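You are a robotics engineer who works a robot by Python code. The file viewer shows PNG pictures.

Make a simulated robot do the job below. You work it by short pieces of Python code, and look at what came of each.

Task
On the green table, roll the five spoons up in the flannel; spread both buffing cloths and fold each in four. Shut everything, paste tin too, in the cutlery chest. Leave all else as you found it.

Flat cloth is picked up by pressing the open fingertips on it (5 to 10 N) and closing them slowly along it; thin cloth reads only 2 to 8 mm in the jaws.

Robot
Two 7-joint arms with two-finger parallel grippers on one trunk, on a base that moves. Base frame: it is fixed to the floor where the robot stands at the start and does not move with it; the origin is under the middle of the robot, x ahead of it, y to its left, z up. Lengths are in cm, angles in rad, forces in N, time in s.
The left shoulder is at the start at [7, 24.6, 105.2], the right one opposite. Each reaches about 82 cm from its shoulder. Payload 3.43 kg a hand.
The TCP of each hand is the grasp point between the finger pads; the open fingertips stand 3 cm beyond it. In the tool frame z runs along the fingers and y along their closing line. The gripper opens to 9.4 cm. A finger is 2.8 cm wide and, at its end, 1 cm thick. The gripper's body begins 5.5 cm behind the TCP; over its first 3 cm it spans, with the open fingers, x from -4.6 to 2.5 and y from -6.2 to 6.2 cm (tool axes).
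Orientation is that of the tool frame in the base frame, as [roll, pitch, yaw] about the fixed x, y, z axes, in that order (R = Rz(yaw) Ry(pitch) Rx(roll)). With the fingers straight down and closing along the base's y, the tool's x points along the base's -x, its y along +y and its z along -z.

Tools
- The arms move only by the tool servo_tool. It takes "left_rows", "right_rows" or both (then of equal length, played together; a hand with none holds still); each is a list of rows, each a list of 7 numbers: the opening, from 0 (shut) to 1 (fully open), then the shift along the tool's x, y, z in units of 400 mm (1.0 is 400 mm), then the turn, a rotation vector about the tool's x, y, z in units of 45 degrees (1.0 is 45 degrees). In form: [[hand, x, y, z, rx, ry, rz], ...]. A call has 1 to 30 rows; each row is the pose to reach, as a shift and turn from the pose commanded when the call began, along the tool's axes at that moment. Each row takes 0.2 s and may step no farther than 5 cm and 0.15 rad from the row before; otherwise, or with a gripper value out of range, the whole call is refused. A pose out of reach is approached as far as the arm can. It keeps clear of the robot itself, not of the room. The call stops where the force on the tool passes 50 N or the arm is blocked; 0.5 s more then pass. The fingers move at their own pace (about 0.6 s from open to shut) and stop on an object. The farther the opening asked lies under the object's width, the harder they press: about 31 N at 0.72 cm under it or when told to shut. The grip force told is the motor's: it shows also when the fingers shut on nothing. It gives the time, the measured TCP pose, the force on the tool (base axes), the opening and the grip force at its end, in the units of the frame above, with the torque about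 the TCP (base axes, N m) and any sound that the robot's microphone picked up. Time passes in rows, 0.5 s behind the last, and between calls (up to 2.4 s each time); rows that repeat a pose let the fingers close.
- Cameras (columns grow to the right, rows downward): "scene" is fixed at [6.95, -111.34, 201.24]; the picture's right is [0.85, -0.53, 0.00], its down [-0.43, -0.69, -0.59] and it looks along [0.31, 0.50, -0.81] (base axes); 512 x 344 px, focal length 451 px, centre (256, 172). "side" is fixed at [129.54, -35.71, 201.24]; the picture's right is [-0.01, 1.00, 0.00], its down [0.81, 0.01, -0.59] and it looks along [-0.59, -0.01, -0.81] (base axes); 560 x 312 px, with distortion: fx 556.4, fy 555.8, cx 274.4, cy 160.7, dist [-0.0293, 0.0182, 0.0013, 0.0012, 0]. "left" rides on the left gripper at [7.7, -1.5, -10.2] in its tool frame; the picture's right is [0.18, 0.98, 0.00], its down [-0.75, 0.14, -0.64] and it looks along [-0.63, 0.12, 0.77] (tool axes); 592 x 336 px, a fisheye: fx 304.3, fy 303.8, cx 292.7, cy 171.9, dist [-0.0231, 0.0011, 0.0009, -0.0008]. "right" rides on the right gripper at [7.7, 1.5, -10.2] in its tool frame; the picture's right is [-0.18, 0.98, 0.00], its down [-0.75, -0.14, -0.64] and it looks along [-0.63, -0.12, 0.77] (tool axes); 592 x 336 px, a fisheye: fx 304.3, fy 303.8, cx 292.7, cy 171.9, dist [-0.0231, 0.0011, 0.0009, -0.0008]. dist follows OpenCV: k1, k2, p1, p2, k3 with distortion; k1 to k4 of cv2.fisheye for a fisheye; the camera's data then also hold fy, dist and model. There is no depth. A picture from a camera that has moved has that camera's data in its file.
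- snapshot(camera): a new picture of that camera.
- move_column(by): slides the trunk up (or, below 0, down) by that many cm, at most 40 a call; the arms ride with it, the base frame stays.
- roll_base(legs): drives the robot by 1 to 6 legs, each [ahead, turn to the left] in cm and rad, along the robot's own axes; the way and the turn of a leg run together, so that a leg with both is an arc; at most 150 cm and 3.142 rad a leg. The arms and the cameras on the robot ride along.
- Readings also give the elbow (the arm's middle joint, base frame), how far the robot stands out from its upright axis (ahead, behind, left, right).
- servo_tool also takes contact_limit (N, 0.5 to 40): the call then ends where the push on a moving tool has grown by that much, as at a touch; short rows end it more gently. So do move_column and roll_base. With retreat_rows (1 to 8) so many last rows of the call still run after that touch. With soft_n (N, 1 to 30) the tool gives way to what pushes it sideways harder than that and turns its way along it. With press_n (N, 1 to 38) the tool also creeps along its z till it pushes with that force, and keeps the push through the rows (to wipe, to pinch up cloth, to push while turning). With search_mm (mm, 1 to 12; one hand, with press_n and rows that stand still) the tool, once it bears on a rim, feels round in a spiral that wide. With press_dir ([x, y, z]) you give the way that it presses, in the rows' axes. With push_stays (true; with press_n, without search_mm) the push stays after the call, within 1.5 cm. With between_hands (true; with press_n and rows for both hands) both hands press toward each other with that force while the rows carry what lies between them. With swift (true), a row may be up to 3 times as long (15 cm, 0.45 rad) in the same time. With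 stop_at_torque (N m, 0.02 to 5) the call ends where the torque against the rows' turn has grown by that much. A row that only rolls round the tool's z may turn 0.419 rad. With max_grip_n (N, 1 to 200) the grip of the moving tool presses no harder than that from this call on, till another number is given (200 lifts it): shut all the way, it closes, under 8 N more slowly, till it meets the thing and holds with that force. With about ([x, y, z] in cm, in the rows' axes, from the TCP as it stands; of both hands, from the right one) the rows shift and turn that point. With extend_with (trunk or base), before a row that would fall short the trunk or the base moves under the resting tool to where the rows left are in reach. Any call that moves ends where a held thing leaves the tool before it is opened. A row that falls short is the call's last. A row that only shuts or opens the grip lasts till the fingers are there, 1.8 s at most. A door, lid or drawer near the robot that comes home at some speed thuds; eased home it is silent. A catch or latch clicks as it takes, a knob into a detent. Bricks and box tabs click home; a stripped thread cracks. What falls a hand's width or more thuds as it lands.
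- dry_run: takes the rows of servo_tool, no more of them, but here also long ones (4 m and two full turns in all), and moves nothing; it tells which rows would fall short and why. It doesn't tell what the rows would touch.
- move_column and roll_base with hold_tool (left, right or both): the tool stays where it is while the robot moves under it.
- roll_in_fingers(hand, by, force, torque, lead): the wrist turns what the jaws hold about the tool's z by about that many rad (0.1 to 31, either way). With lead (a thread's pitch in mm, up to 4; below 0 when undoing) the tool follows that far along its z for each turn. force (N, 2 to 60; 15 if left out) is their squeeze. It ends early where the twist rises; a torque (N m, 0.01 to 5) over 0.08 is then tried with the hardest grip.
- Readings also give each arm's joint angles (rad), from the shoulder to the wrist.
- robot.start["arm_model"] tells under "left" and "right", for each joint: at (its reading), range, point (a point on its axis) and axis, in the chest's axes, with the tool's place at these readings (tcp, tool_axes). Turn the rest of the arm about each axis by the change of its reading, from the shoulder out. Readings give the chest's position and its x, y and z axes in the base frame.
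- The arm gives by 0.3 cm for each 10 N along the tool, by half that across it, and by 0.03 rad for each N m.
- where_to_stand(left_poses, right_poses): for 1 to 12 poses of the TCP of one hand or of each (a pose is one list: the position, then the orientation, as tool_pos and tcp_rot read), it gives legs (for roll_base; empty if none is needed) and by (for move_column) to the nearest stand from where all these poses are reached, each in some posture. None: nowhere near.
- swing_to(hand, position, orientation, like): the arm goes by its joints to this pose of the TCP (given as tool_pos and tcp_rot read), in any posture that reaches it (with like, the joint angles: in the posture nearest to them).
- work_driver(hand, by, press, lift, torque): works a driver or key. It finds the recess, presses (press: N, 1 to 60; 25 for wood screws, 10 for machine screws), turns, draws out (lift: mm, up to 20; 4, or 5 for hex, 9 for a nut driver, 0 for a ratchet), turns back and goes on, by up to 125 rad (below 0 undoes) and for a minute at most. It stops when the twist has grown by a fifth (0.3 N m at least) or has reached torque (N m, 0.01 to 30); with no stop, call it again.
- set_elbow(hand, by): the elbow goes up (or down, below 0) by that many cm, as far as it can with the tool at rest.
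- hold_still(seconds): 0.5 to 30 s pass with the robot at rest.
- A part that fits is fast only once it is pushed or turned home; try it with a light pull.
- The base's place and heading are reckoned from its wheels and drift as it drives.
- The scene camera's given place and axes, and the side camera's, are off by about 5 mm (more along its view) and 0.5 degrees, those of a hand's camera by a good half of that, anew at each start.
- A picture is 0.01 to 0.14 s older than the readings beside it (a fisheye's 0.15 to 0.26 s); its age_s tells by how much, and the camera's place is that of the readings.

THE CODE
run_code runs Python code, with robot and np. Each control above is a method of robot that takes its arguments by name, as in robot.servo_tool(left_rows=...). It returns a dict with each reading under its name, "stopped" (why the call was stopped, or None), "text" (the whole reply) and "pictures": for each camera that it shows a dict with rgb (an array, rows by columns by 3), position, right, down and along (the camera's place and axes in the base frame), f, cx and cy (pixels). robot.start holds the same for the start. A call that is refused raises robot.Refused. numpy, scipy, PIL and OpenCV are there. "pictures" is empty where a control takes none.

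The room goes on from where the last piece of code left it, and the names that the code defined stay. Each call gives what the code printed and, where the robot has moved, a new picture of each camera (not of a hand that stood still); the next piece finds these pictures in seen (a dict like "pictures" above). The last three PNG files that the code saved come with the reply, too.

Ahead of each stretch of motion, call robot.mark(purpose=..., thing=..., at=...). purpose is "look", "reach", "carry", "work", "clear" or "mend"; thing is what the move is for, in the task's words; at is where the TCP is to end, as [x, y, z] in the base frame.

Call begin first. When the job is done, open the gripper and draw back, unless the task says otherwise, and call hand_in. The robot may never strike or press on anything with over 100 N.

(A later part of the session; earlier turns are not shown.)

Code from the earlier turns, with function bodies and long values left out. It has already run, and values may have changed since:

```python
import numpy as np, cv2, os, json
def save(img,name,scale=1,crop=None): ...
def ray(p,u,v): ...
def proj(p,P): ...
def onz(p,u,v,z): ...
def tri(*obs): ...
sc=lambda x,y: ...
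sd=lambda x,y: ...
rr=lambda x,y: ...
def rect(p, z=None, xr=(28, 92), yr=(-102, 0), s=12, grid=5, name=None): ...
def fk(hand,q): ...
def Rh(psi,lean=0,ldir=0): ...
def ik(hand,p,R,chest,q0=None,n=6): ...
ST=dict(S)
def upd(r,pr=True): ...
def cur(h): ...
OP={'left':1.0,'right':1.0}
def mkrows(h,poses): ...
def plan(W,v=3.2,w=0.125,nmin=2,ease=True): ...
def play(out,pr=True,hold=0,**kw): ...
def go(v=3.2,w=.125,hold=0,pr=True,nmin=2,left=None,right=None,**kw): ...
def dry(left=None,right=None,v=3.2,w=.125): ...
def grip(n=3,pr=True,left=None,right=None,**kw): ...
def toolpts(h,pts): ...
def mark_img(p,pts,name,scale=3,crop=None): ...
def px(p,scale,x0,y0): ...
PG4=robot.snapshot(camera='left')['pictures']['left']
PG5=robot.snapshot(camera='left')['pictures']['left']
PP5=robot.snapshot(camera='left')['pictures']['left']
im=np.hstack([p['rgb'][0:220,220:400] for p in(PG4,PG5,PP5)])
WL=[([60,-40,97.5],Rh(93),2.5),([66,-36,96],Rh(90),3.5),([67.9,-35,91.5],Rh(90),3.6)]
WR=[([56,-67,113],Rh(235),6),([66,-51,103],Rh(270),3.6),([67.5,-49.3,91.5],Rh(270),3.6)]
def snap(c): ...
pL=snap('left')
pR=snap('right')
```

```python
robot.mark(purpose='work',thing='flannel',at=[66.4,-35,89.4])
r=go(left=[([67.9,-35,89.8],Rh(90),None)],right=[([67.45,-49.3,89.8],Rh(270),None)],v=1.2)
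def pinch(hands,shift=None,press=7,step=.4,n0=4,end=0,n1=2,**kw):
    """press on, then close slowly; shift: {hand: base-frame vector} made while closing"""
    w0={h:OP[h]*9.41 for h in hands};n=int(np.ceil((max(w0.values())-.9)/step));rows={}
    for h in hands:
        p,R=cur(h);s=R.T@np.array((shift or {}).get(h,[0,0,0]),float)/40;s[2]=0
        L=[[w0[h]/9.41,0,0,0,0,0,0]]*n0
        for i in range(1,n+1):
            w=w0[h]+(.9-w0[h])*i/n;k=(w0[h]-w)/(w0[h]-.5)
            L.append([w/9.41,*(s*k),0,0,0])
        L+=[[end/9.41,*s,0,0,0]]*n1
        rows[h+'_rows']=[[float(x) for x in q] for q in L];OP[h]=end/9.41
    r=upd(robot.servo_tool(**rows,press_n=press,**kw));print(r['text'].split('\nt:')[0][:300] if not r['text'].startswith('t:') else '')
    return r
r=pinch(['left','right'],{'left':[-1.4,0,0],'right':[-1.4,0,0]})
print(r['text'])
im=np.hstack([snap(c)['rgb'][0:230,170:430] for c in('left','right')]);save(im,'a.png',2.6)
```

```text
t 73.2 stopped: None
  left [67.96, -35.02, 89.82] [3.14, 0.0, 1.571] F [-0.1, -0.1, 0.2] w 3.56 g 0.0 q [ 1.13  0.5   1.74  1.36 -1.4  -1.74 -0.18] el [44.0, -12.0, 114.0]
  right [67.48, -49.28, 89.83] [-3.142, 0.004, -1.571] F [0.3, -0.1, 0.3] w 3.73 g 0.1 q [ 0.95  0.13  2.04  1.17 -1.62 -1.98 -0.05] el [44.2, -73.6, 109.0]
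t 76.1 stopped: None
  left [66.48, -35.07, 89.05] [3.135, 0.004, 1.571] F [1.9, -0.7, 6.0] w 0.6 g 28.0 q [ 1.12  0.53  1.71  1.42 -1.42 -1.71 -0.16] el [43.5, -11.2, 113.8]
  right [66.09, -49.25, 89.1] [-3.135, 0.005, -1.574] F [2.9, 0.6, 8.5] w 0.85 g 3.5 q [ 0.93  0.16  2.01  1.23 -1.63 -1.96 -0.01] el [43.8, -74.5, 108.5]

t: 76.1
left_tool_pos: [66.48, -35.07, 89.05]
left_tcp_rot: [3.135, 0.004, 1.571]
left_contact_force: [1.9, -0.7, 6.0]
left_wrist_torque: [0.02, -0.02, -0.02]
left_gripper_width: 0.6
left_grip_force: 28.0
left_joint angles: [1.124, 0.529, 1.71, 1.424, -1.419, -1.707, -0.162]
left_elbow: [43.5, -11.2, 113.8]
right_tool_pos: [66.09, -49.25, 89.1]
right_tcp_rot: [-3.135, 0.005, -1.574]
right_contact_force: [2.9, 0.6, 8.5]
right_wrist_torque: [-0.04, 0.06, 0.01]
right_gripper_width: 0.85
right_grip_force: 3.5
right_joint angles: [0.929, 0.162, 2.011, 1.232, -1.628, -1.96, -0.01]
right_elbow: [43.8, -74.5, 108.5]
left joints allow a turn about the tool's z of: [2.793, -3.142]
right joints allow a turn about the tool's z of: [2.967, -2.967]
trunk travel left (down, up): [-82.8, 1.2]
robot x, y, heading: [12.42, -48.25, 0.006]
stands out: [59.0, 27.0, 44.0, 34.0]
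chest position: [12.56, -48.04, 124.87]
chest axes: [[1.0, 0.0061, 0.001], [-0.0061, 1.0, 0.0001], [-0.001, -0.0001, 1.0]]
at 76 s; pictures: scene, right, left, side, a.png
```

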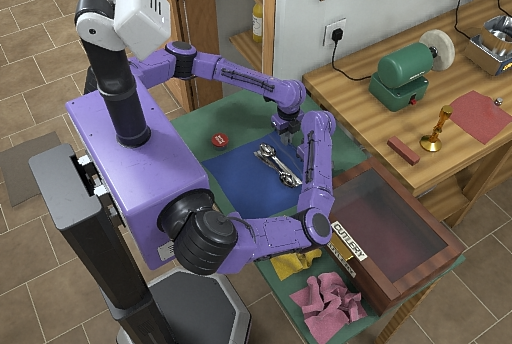

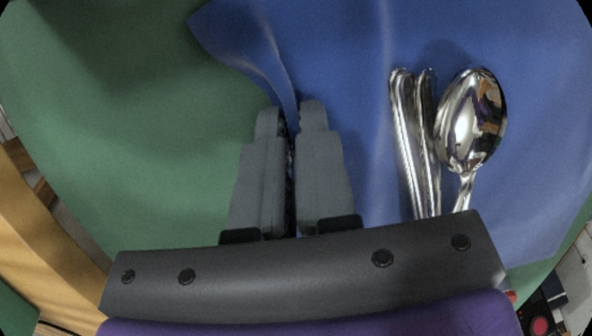

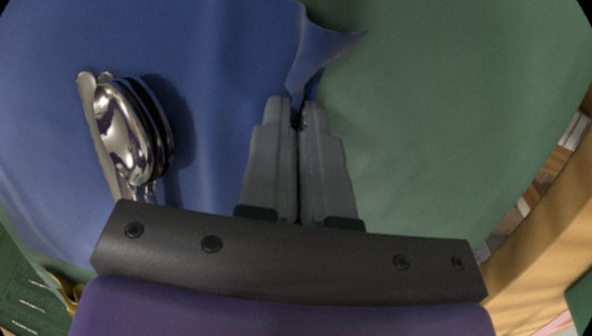

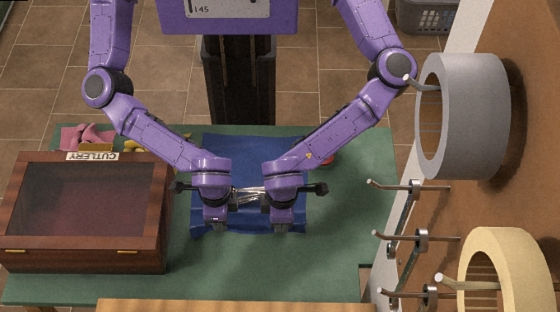

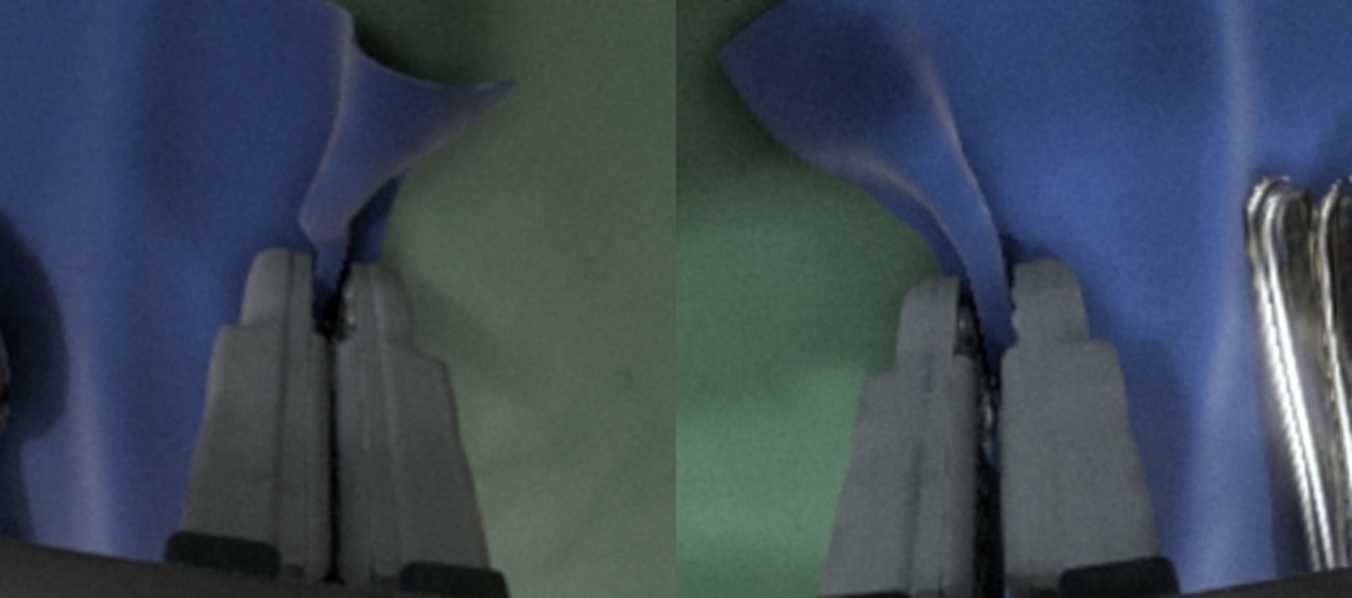

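```python
def tipP(T,R,d=3): return np.array(T,float)-d*R[:,2]
def both(path,yl,yr,dxr=0):
    """path: (x,z of the fingertips, lean deg, opening)"""
    L=[];Rr=[]
    for x,z,ln,g in path:
        A=Rh(90,ln);B=Rh(270,ln);L.append((tipP([x,yl,z],A),A,g));Rr.append((tipP([x+dxr,yr,z],B),B,g))
    return dict(left=L,right=Rr)
W=both([(66.0,87.6,-3,0),(64.3,90.3,-12,0),(61,92.2,-26,0),(57.8,91.6,-40,0),(55.8,90.3,-50,0)],-35.05,-49.25,-.1)
dry(**W)
robot.mark(purpose='work',thing='flannel',at=[53.5,-35,92.2])
r=go(**W,v=1.6,w=.09)
im=np.hstack([snap(c)['rgb'][0:260,150:450] for c in('left','right')]);save(im,'a.png',2.3)
save(snap('side')['rgb'],'c.png',6,(170,130,340,260))
```

```text
9 rows; every row is in reach
t 79.4 stopped: None
  left [53.56, -35.02, 91.96] [2.278, 0.0, 1.571] F [1.4, 1.2, -2.4] w 0.21 g 16.6 q [ 0.9   0.9   1.44  2.32 -2.69 -1.71  0.61] el [35.1, -2.5, 111.8]
  right [53.43, -49.28, 92.01] [-2.28, -0.004, -1.566] F [2.7, 1.3, 0.9] w 0.21 g 17.7 q [ 0.75  0.47  1.57  2.1  -2.59 -2.    0.65] el [38.5, -82.9, 105.0]
at 79 s; pictures: scene, right, left, side, a.png, c.png
```

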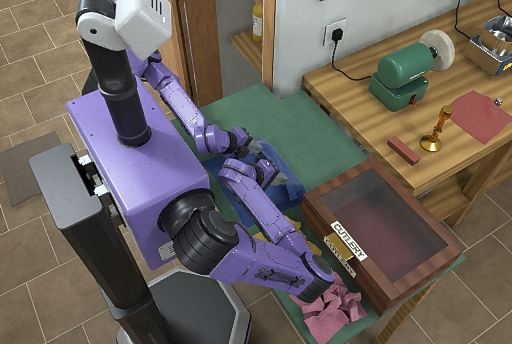

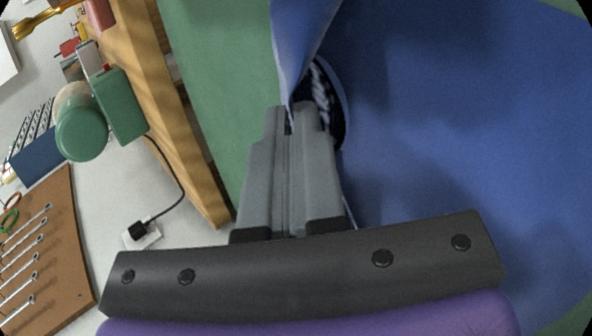

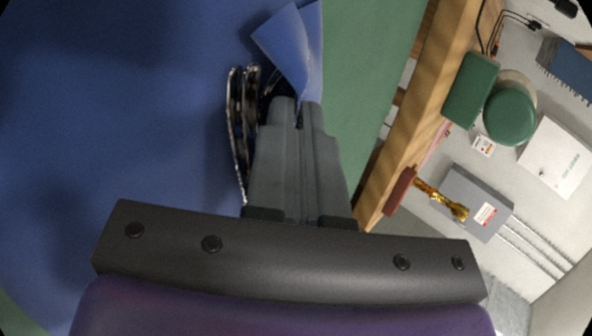

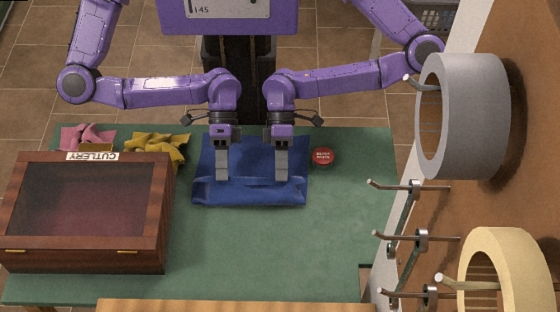

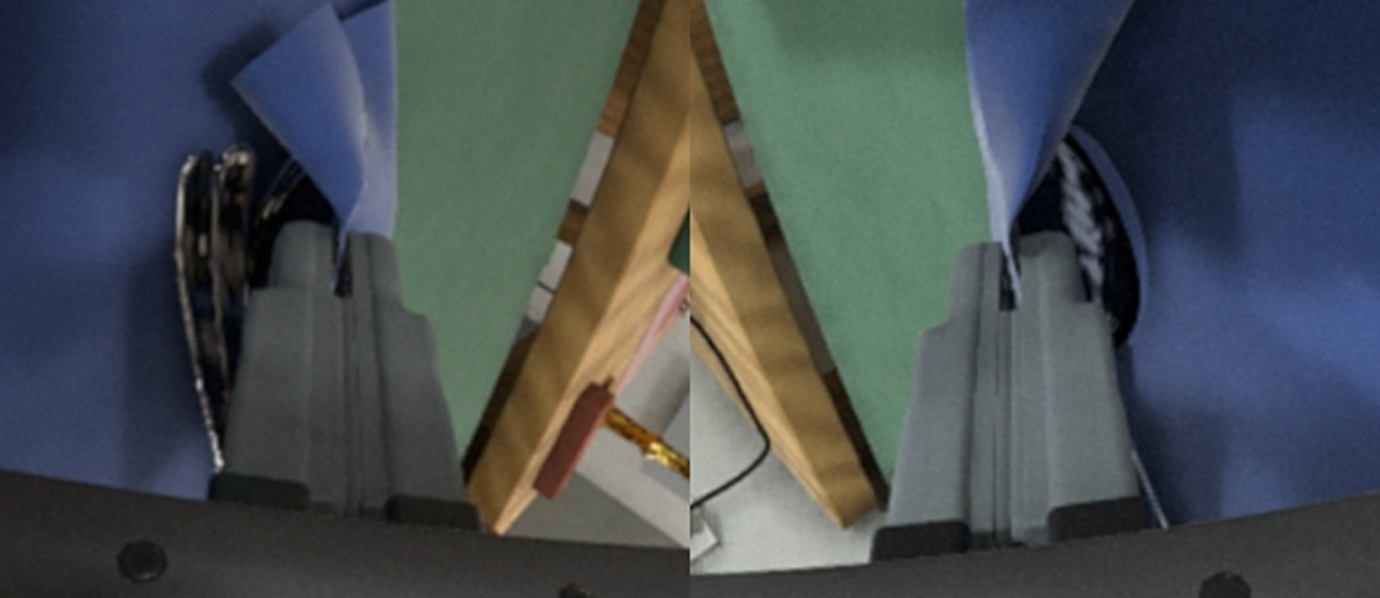

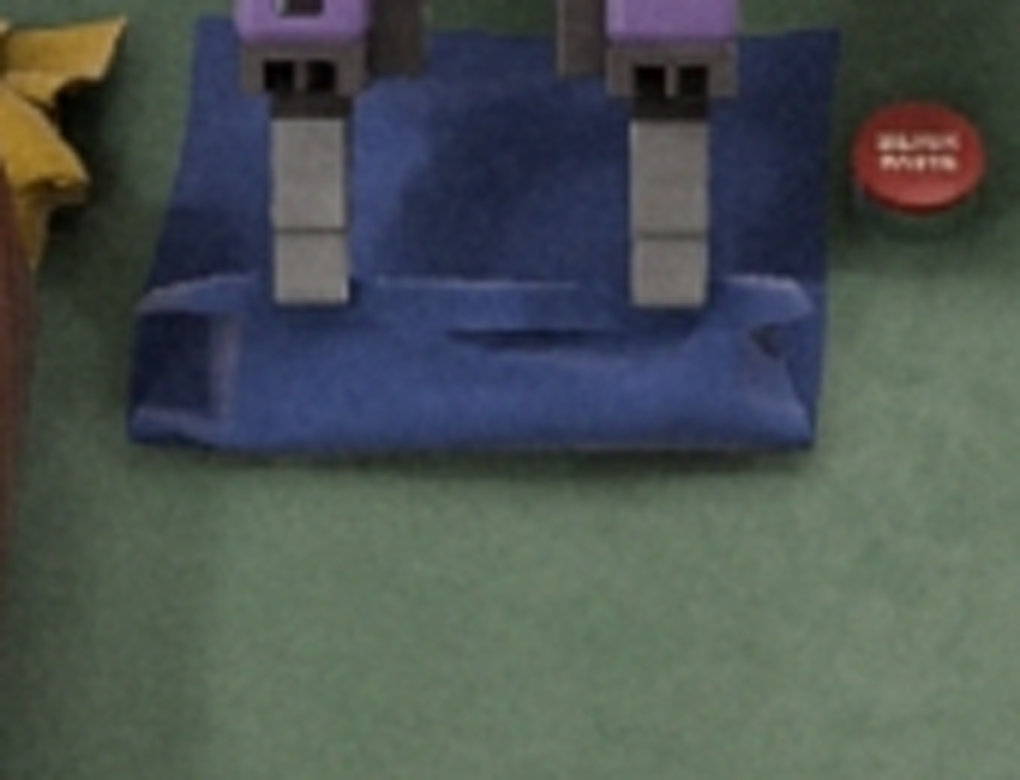

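```python
robot.mark(purpose='clear',thing='flannel',at=[50,-35,93.5])
W=both([(56.3,90.9,-50,2.2),(55,91.3,-50,2.6),(52.3,92,-48,3.0)],-35.05,-49.25,-.1)
r=go(**W,v=.8,w=.09)
im=np.hstack([snap(c)['rgb'][0:260,150:450] for c in('left','right')]);save(im,'a.png',2.3)
save(snap('side')['rgb'],'c.png',6,(170,130,340,260))
save(snap('scene')['rgb'],'b.png',7,(200,120,340,230))
```

```text
t 81.5 stopped: None
  left [50.06, -35.02, 94.0] [2.304, 0.0, 1.567] F [1.3, 1.7, -2.3] w 2.92 g 0.1 q [ 0.88  0.93  1.44  2.45 -2.63 -1.84  0.66] el [34.3, -1.9, 111.9]
  right [49.91, -49.3, 93.98] [-2.3, 0.002, -1.571] F [1.8, 0.7, 0.7] w 2.92 g 0.1 q [ 0.7   0.46  1.59  2.21 -2.52 -2.18  0.72] el [37.4, -82.8, 103.9]
at 82 s; pictures: scene, right, left, side, a.png, c.png, b.png
```

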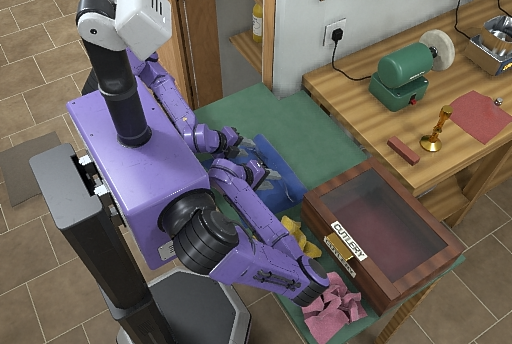

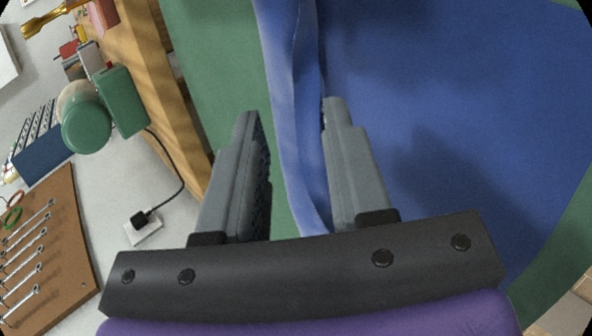

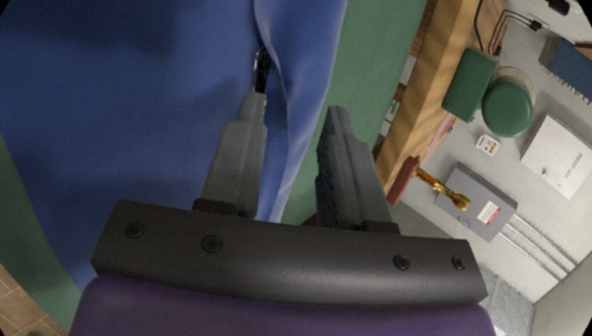

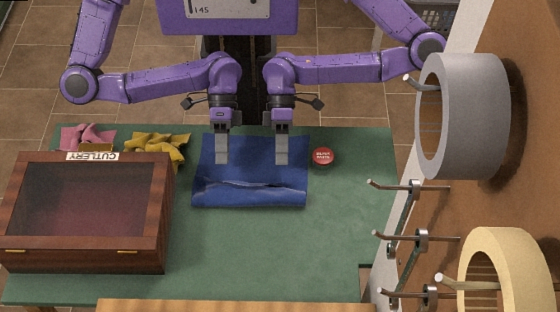

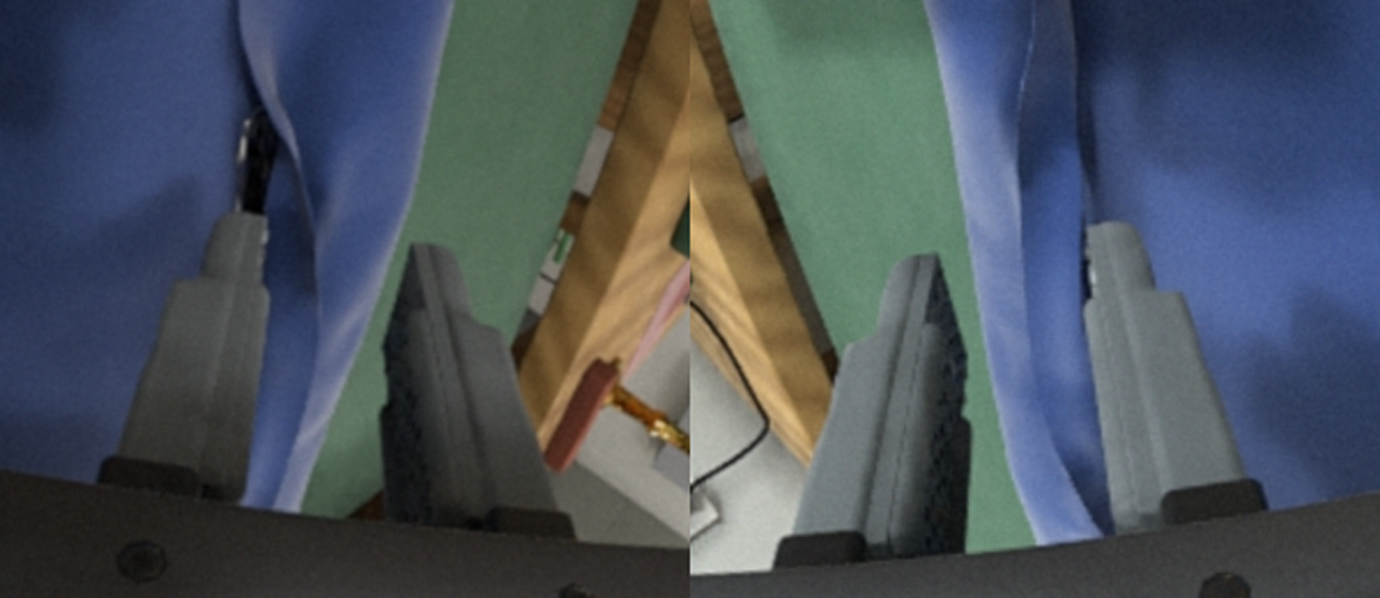

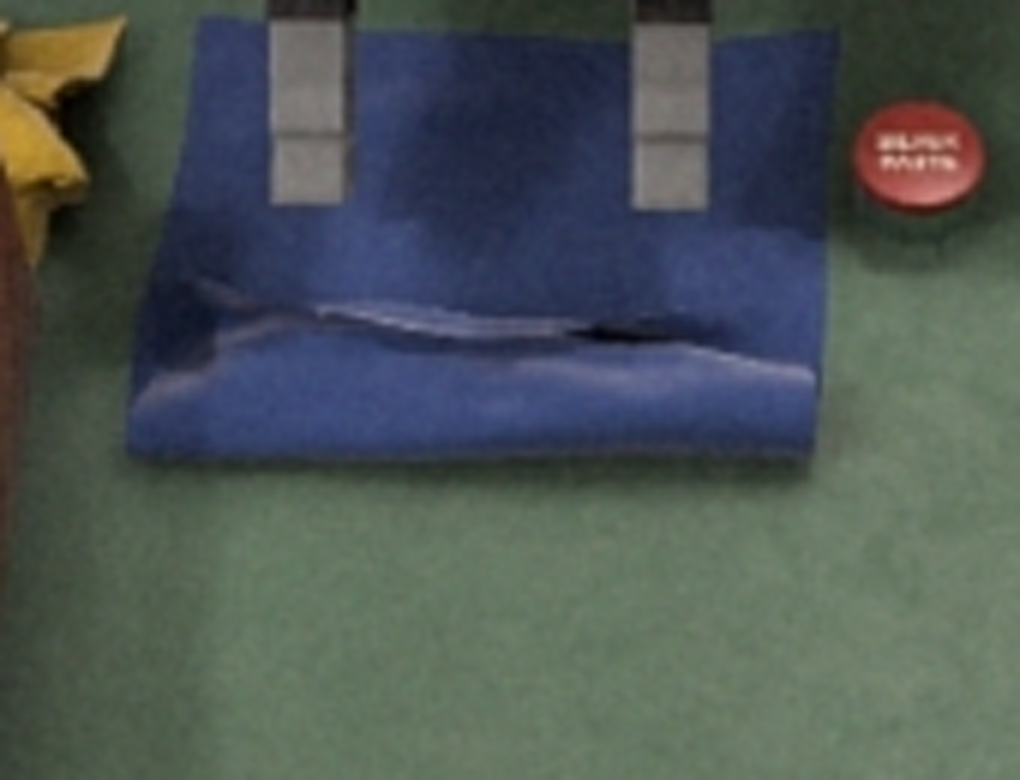

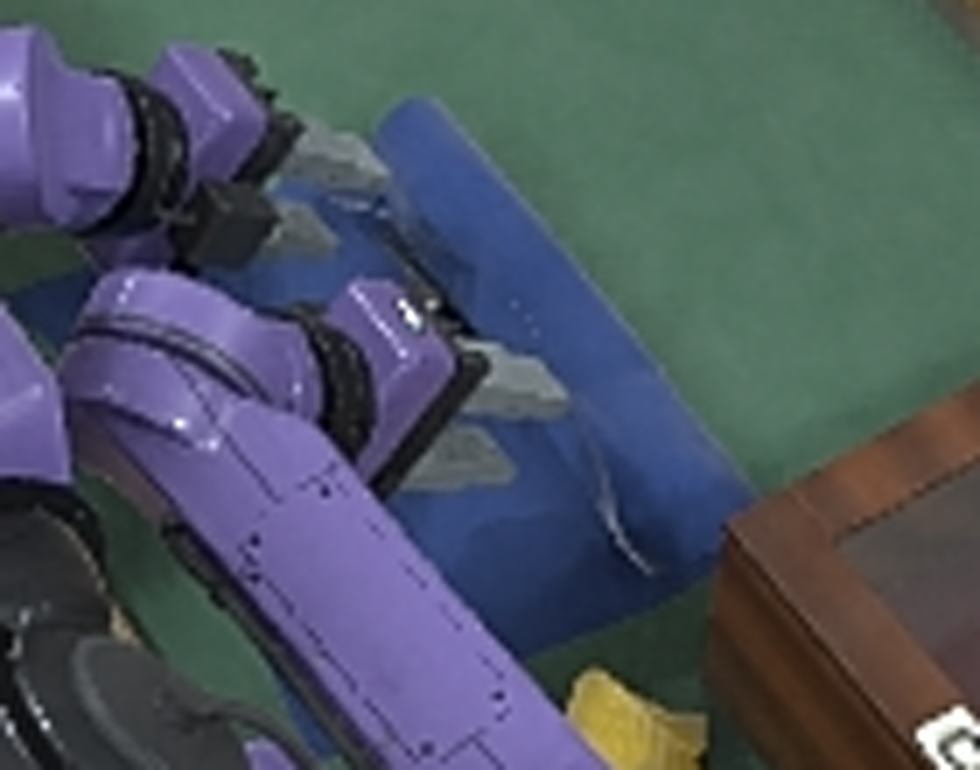

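```python
def avg(c,n=4):
    ps=[snap(c) for i in range(n)];p=dict(ps[0]);p['rgb']=np.mean([q['rgb'].astype(float) for q in ps],0).round().astype(np.uint8);return p
def gam(im,g=.7): return (255*(im/255.)**g).astype(np.uint8)
P4={c:avg(c) for c in('left','right','scene','side')}
print(ST['t'],robot.snapshot(camera='side').get('t'))
save(gam(P4['left']['rgb']),'a.png',4.5,(210,0,390,230))
save(gam(P4['right']['rgb']),'b.png',4.5,(220,0,400,240))
save(gam(P4['side']['rgb']),'c.png',10,(182,160,318,220))
```

```text
81.5 None
at 82 s; pictures: a.png, b.png, c.png
```

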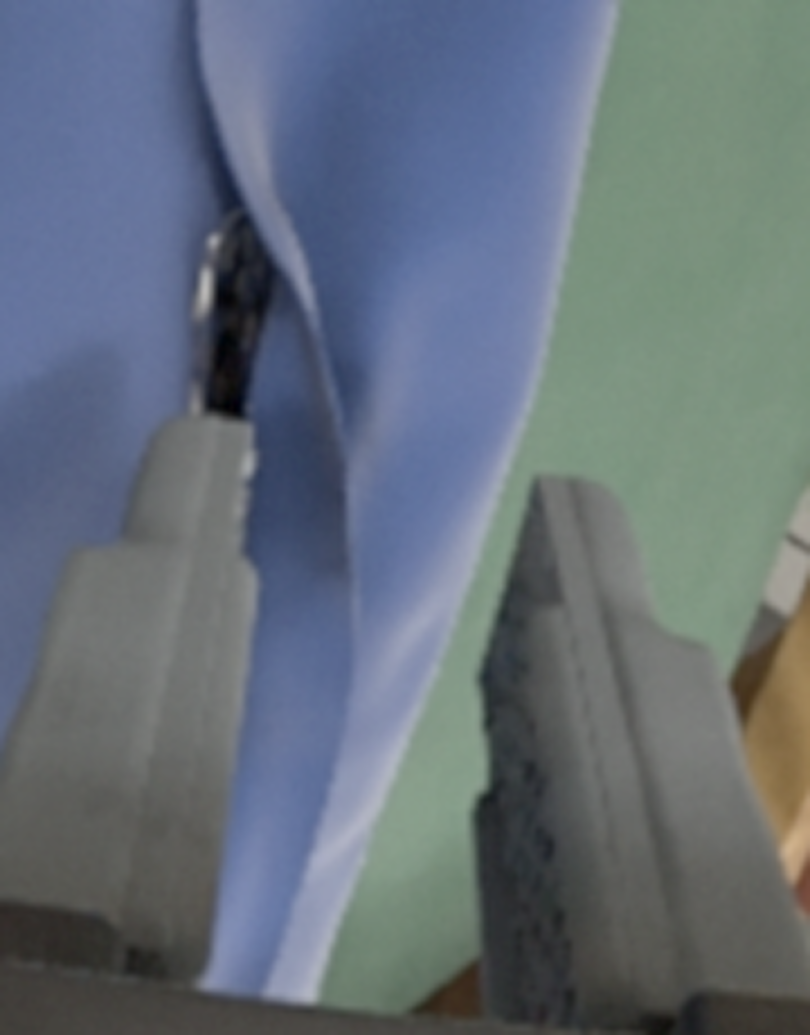

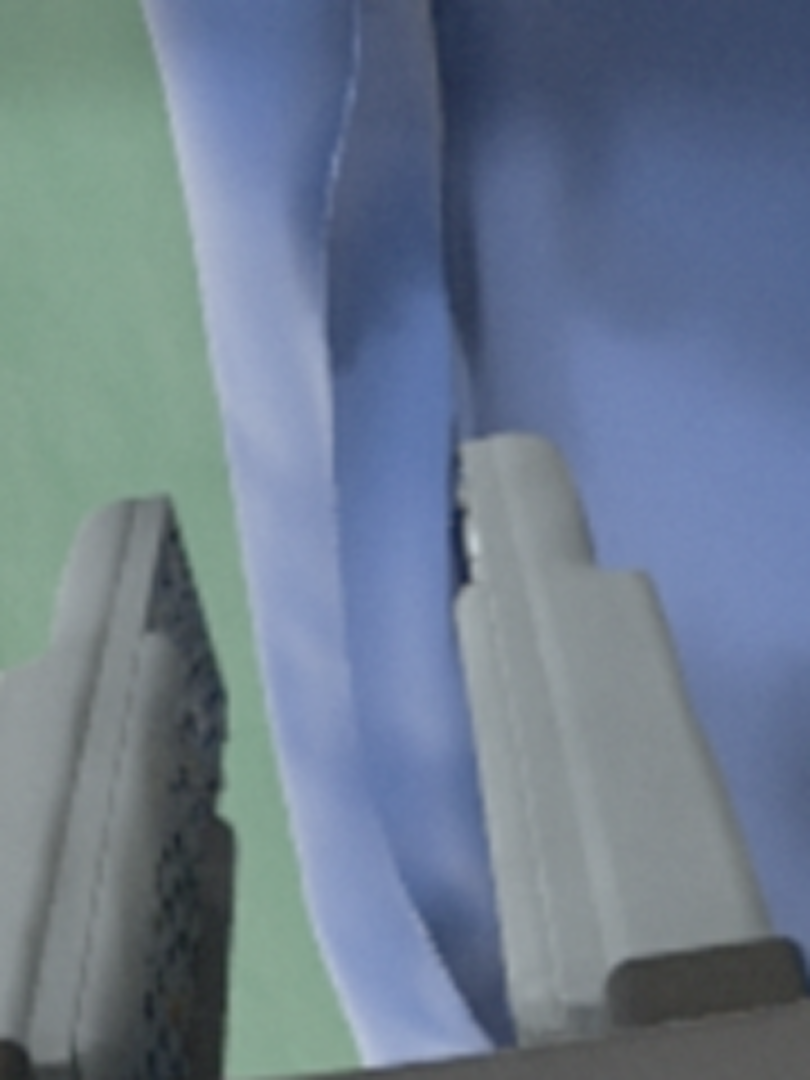

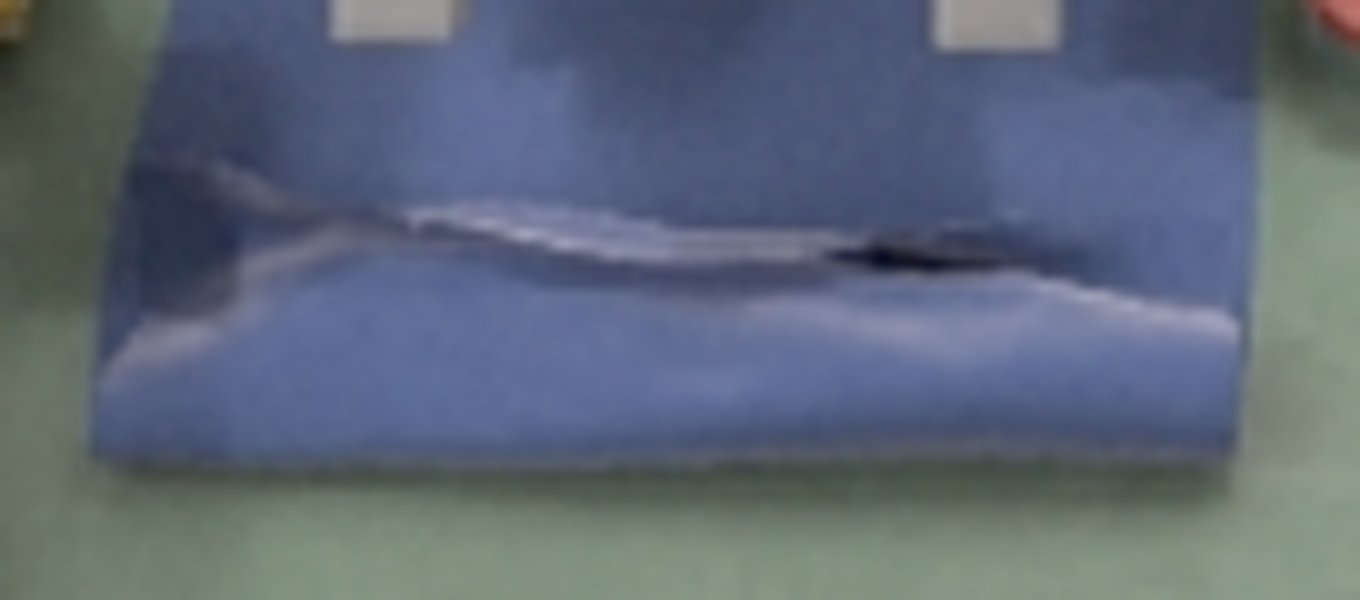

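```python
def curve_tri(A,B,ys):
    """A,B: lists of (cam,u,v) along one curve; cross them in planes y=const"""
    def dense(A):
        uv=np.array([(a[1],a[2]) for a in A]);t=np.linspace(0,len(A)-1,80);return [ray(A[0][0],np.interp(s,range(len(A)),uv[:,0]),np.interp(s,range(len(A)),uv[:,1])) for s in t]
    a=dense(A);b=dense(B);out=[]
    for o1,d1 in a[::8]:
        best=None
        for o2,d2 in b:
            M=np.stack([d1,-d2],1);t=np.linalg.lstsq(M,o2-o1,rcond=None)[0];p=o1+t[0]*d1;e=np.linalg.norm(p-o2-t[1]*d2)
            if best is None or e<best[0]: best=(e,p)
        out.append(np.r_[best[1],best[0]].round(1))
    return np.array(out)
L_=px(P4['left'],4.5,210,0);R_=px(P4['right'],4.5,220,0);S_=px(P4['side'],10,182,160)
Sedge=[S_(200,165),S_(300,215),S_(420,222),S_(520,245),S_(650,268),S_(800,268),S_(900,272),S_(1020,275),S_(1120,255),S_(1240,250)]
print('right edge\n',curve_tri([R_(358,0),R_(328,220),R_(335,500),R_(355,740),R_(420,930),R_(495,1045)],Sedge,0))
print('left edge\n',curve_tri([L_(197,0),L_(235,180),L_(310,320),L_(350,480),L_(355,680),L_(315,860),L_(270,990)],Sedge,0))
Sf=[S_(100,455),S_(400,465),S_(700,455),S_(1000,442),S_(1235,455)]
for s in Sf: print('far side',onz(*s,87.6).round(1))
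for s in [L_(615,0),L_(545,380),L_(440,660),L_(320,1000),R_(143,0),R_(225,420),R_(275,740),R_(365,1060)]:
    print('top sil',[ (lambda o,d:(o+d*(x-o[0])/d[0]).round(1))(*ray(*s)) for x in (58,59.5)])
for s in [L_(205,300),R_(440,200),R_(455,450)]: print('near side',onz(*s,86.5).round(1),onz(*s,87.8).round(1))
```

```text
right edge
 [[ 53.3 -54.9  89.1   0.3]
 [ 53.9 -53.5  89.1   0.1]
 [ 54.6 -52.   89.1   0. ]
 [ 54.9 -49.9  89.3   0. ]
 [ 55.4 -47.6  89.3   0. ]
 [ 55.8 -45.3  89.3   0.1]
 [ 56.2 -42.7  89.4   0. ]
 [ 56.1 -40.3  89.2   0.1]
 [ 56.  -37.7  88.9   0. ]
 [ 55.7 -35.7  88.5   0. ]]
left edge
 [[ 53.6 -29.8  86.5   0. ]
 [ 54.  -31.3  86.9   0.1]
 [ 54.5 -32.7  87.2   0.1]
 [ 55.1 -33.9  87.7   0. ]
 [ 55.6 -35.3  88.2   0.1]
 [ 55.9 -36.7  88.7   0. ]
 [ 56.1 -38.8  89.1   0. ]
 [ 56.2 -41.   89.3   0. ]
 [ 56.2 -43.5  89.3   0. ]
 [ 55.9 -45.6  89.3   0.1]]
far side [ 60.6 -56.5  87.6]
far side [ 60.8 -49.3  87.6]
far side [ 60.4 -42.2  87.6]
far side [ 59.9 -35.   87.6]
far side [ 60.2 -29.4  87.6]
top sil [array([ 58. , -28.9,  89.8]), array([ 59.5, -29.1,  88.9])]
top sil [array([ 58. , -34.7,  90.2]), array([ 59.5, -35.4,  89.4])]
top sil [array([ 58. , -40.2,  89.7]), array([ 59.5, -41.4,  88.8])]
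top sil [array([ 58. , -49.8,  88.9]), array([ 59.5, -51.9,  88. ])]
top sil [array([ 58. , -55.1,  88.8]), array([ 59.5, -54.9,  87.8])]
top sil [array([ 58. , -48.3,  89.2]), array([ 59.5, -47.6,  88.2])]
top sil [array([ 58. , -42.3,  89.8]), array([ 59.5, -40.9,  88.9])]
top sil [array([ 58. , -32.9,  89.8]), array([ 59.5, -30.7,  88.9])]
near side [ 54.6 -34.3  86.5] [ 53.3 -33.6  87.8]
near side [ 55.2 -51.4  86.5] [ 53.9 -51.9  87.8]
near side [ 55.8 -47.1  86.5] [ 54.4 -48.1  87.8]
at 82 s; pictures: none, as the robot has not moved
```

```python
def one(path,y,psi):
    L=[]
    for x,z,ln,g in path:
        A=Rh(psi,ln);L.append((tipP([x,y,z],A),A,g))
    return L
robot.mark(purpose='work',thing='flannel',at=[53.2,-38,90])
WL=one([(56,92.5,-15,.5),(57.9,91.2,0,0),(57.7,89.5,0,0)],-38,90)
WR=one([(56,92.5,-15,.5),(57.9,91,0,0),(57.6,88.9,0,0)],-49.3,270)
dry(left=WL,right=WR)
r=go(left=WL,right=WR,v=1.5,w=.12)
im=np.hstack([gam(snap(c)['rgb'][0:260,150:450]) for c in('left','right')]);save(im,'a.png',2.3)
WL=one([(56,88.8,0,0),(54.2,88.4,0,0),(53.2,87.2,0,0)],-38,90)
WR=one([(56,88.7,0,0),(54.0,88.5,0,0),(53.2,87.2,0,0)],-49.3,270)
r=go(left=WL,right=WR,v=.8)
im=np.hstack([gam(snap(c)['rgb'][0:260,150:450]) for c in('left','right')]);save(im,'b.png',2.3)
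save(gam(snap('side')['rgb']),'c.png',10,(182,160,318,220))
```

```text
9 rows; every row is in reach
t 84.2 stopped: None
  left [57.75, -38.02, 92.54] [3.138, 0.0, 1.569] F [-0.2, -0.1, 0.0] w 0.0 g 24.7 q [ 1.07  0.63  1.76  1.83 -1.39 -1.89  0.19] el [41.7, -8.5, 113.2]
  right [57.69, -49.29, 91.89] [3.14, -0.002, -1.573] F [-0.1, 0.0, 0.4] w 0.0 g 24.2 q [ 0.79  0.28  2.05  1.66 -1.51 -2.25  0.35] el [41.1, -78.0, 105.6]
t 86.5 stopped: None
  left [53.18, -37.99, 90.21] [-3.141, -0.004, 1.576] F [-0.4, 0.3, -0.1] w 0.0 g 24.4 q [ 0.99  0.68  1.73  1.96 -1.48 -1.87  0.27] el [40.0, -7.3, 111.8]
  right [53.14, -49.29, 90.22] [3.14, -0.002, -1.573] F [0.3, 0.0, 0.5] w 0.0 g 24.4 q [ 0.7   0.33  2.01  1.8  -1.55 -2.24  0.43] el [39.1, -79.3, 104.1]
at 86 s; pictures: scene, right, left, side, a.png, b.png, c.png
```

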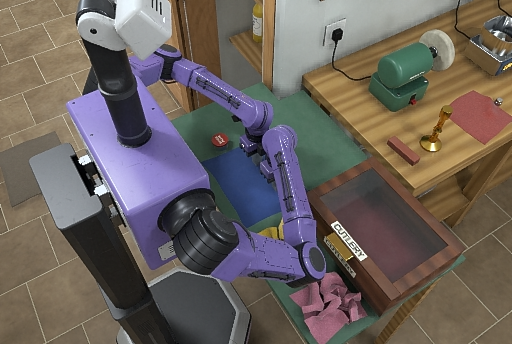

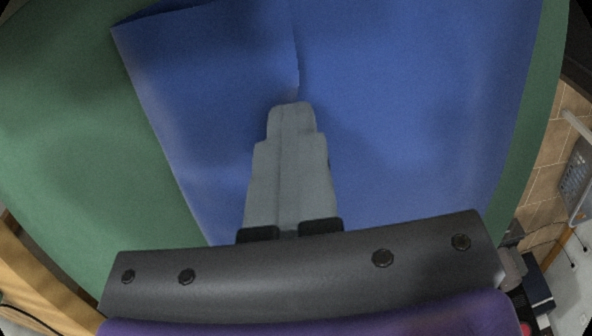

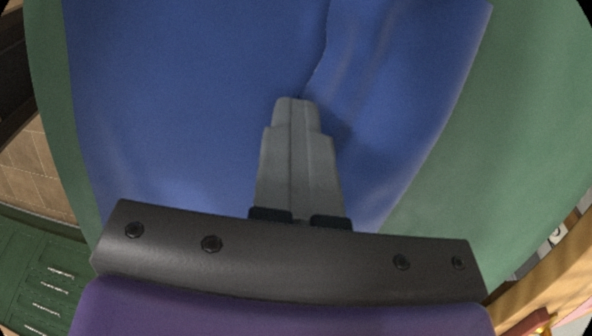

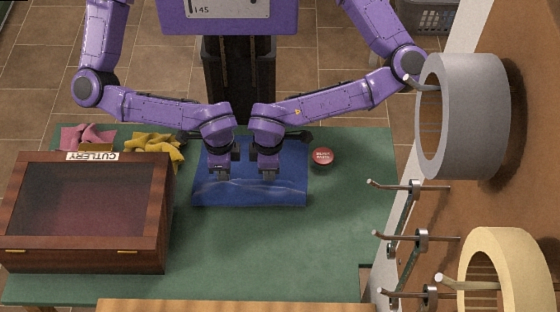

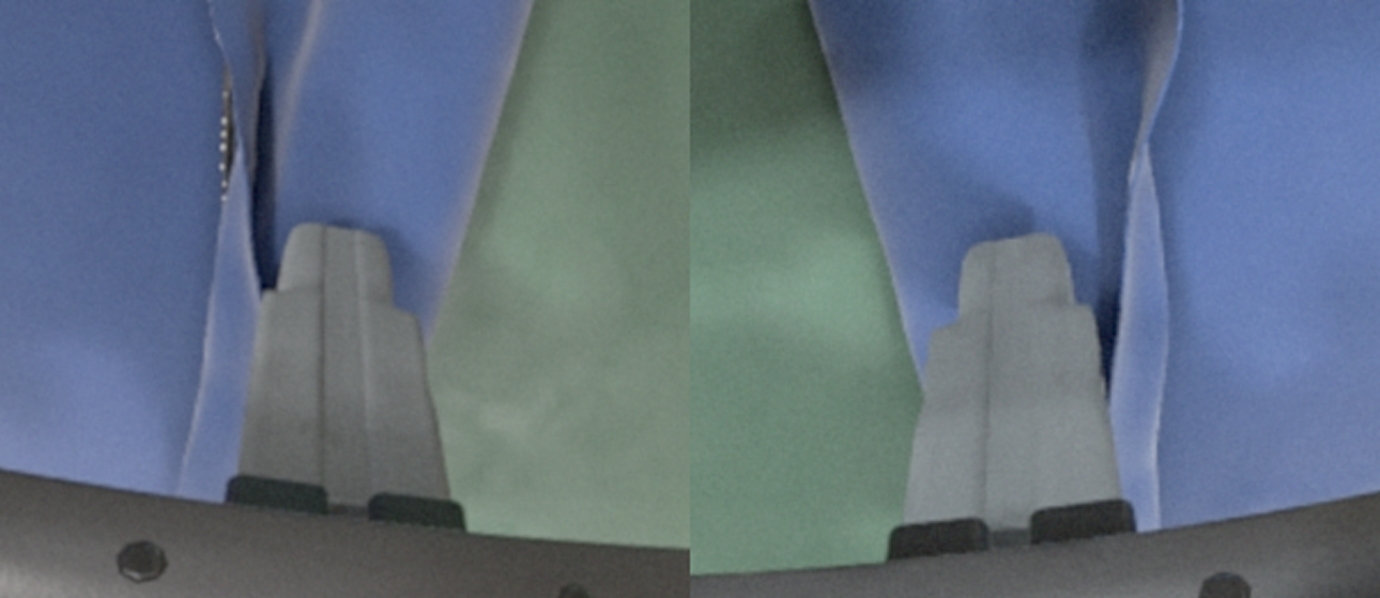

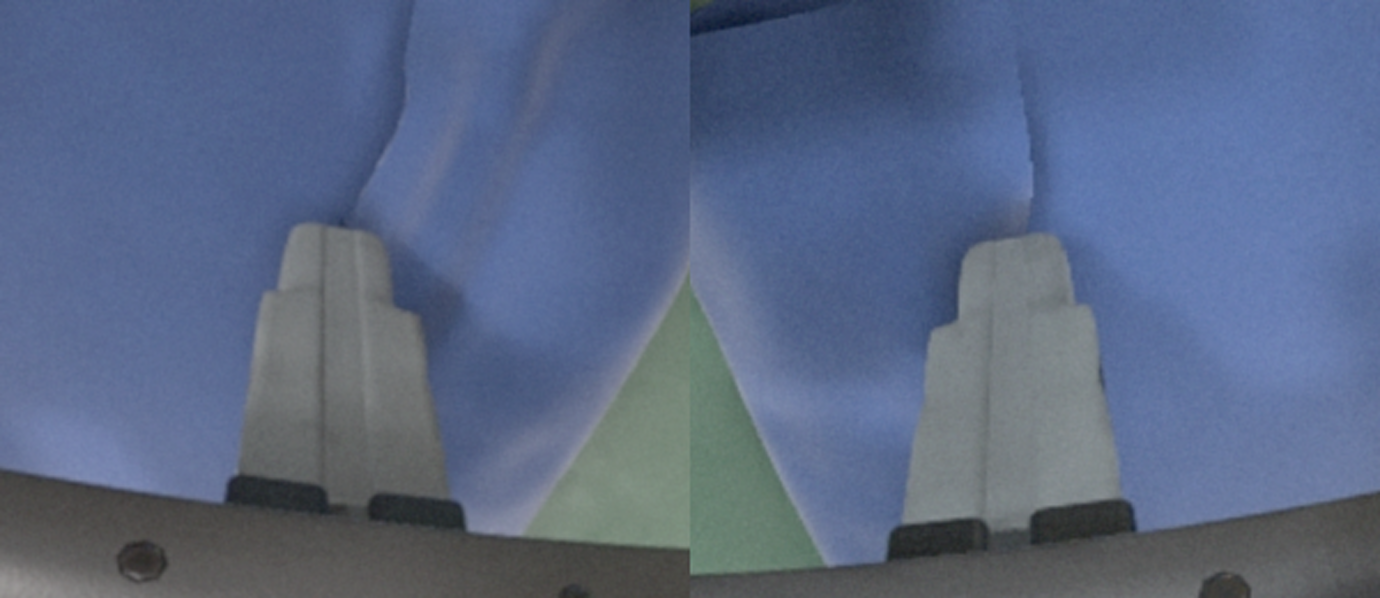

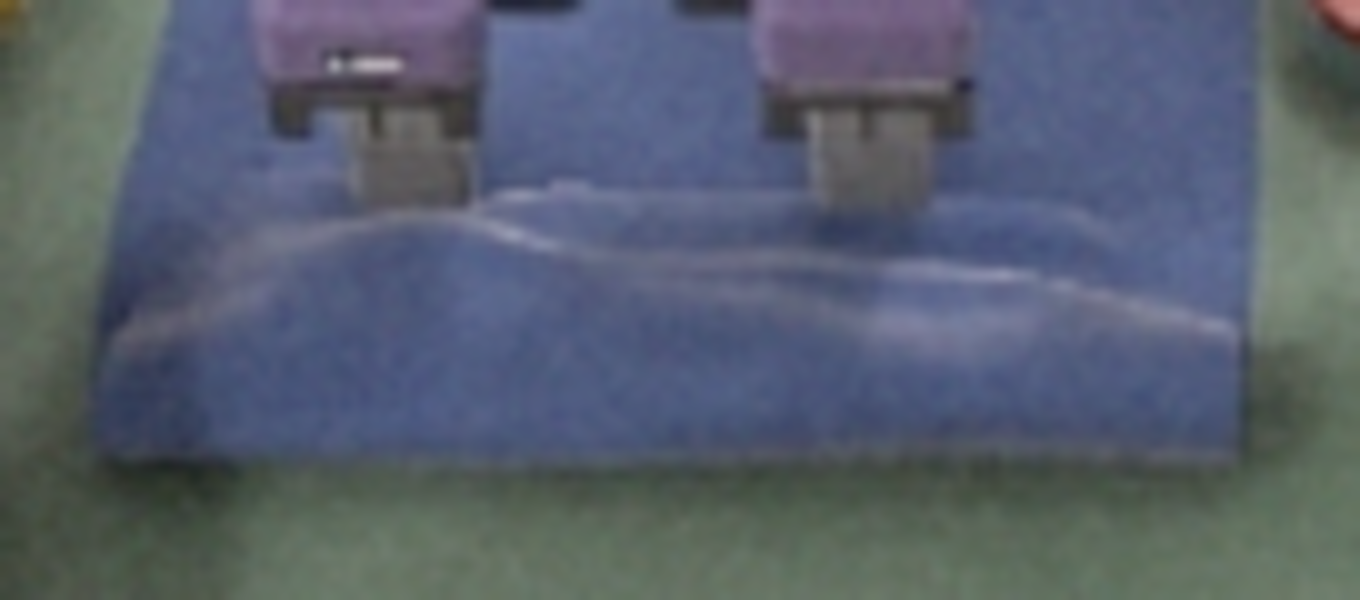

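```python
robot.mark(purpose='reach',thing='flannel',at=[40.3,-35,89.1])
WL=[([52,-38,91.5],None,None),([45,-36,92.3],None,3),([40.4,-35,91],Rh(90),3.6)]
WR=[([52,-49.3,91.5],None,None),([45,-49.2,92.3],None,3),([40.0,-49.1,91],Rh(270),3.6)]
dry(left=WL+[([40.3,-35,89],None,None)],right=WR+[([40.,-49.1,89],None,None)])
r=go(left=WL,right=WR,v=2.4)
pL=snap('left');pR=snap('right')
rect(pL,z=86.1,xr=(32,56),yr=(-50,-26),s=30,grid=1,name='a.png')
rect(pR,z=86.1,xr=(32,56),yr=(-60,-36),s=30,grid=1,name='b.png')
save(gam(snap('side')['rgb']),'c.png',10,(182,160,318,220))
```

```text
7 rows; every row is in reach
t 88.7 stopped: None
  left [40.31, -34.99, 90.96] [-3.142, 0.002, 1.571] F [0.8, -0.1, -0.2] w 3.5 g 0.0 q [ 0.9   0.92  1.61  2.42 -1.61 -1.87  0.51] el [35.0, -1.9, 112.6]
  right [40.01, -49.18, 90.99] [-3.138, 0.009, -1.569] F [-0.1, 0.0, 0.7] w 3.5 g 0.0 q [ 0.62  0.43  1.82  2.19 -1.54 -2.34  0.82] el [36.5, -82.0, 102.8]
at 89 s; pictures: scene, right, left, side, a.png, b.png, c.png
```

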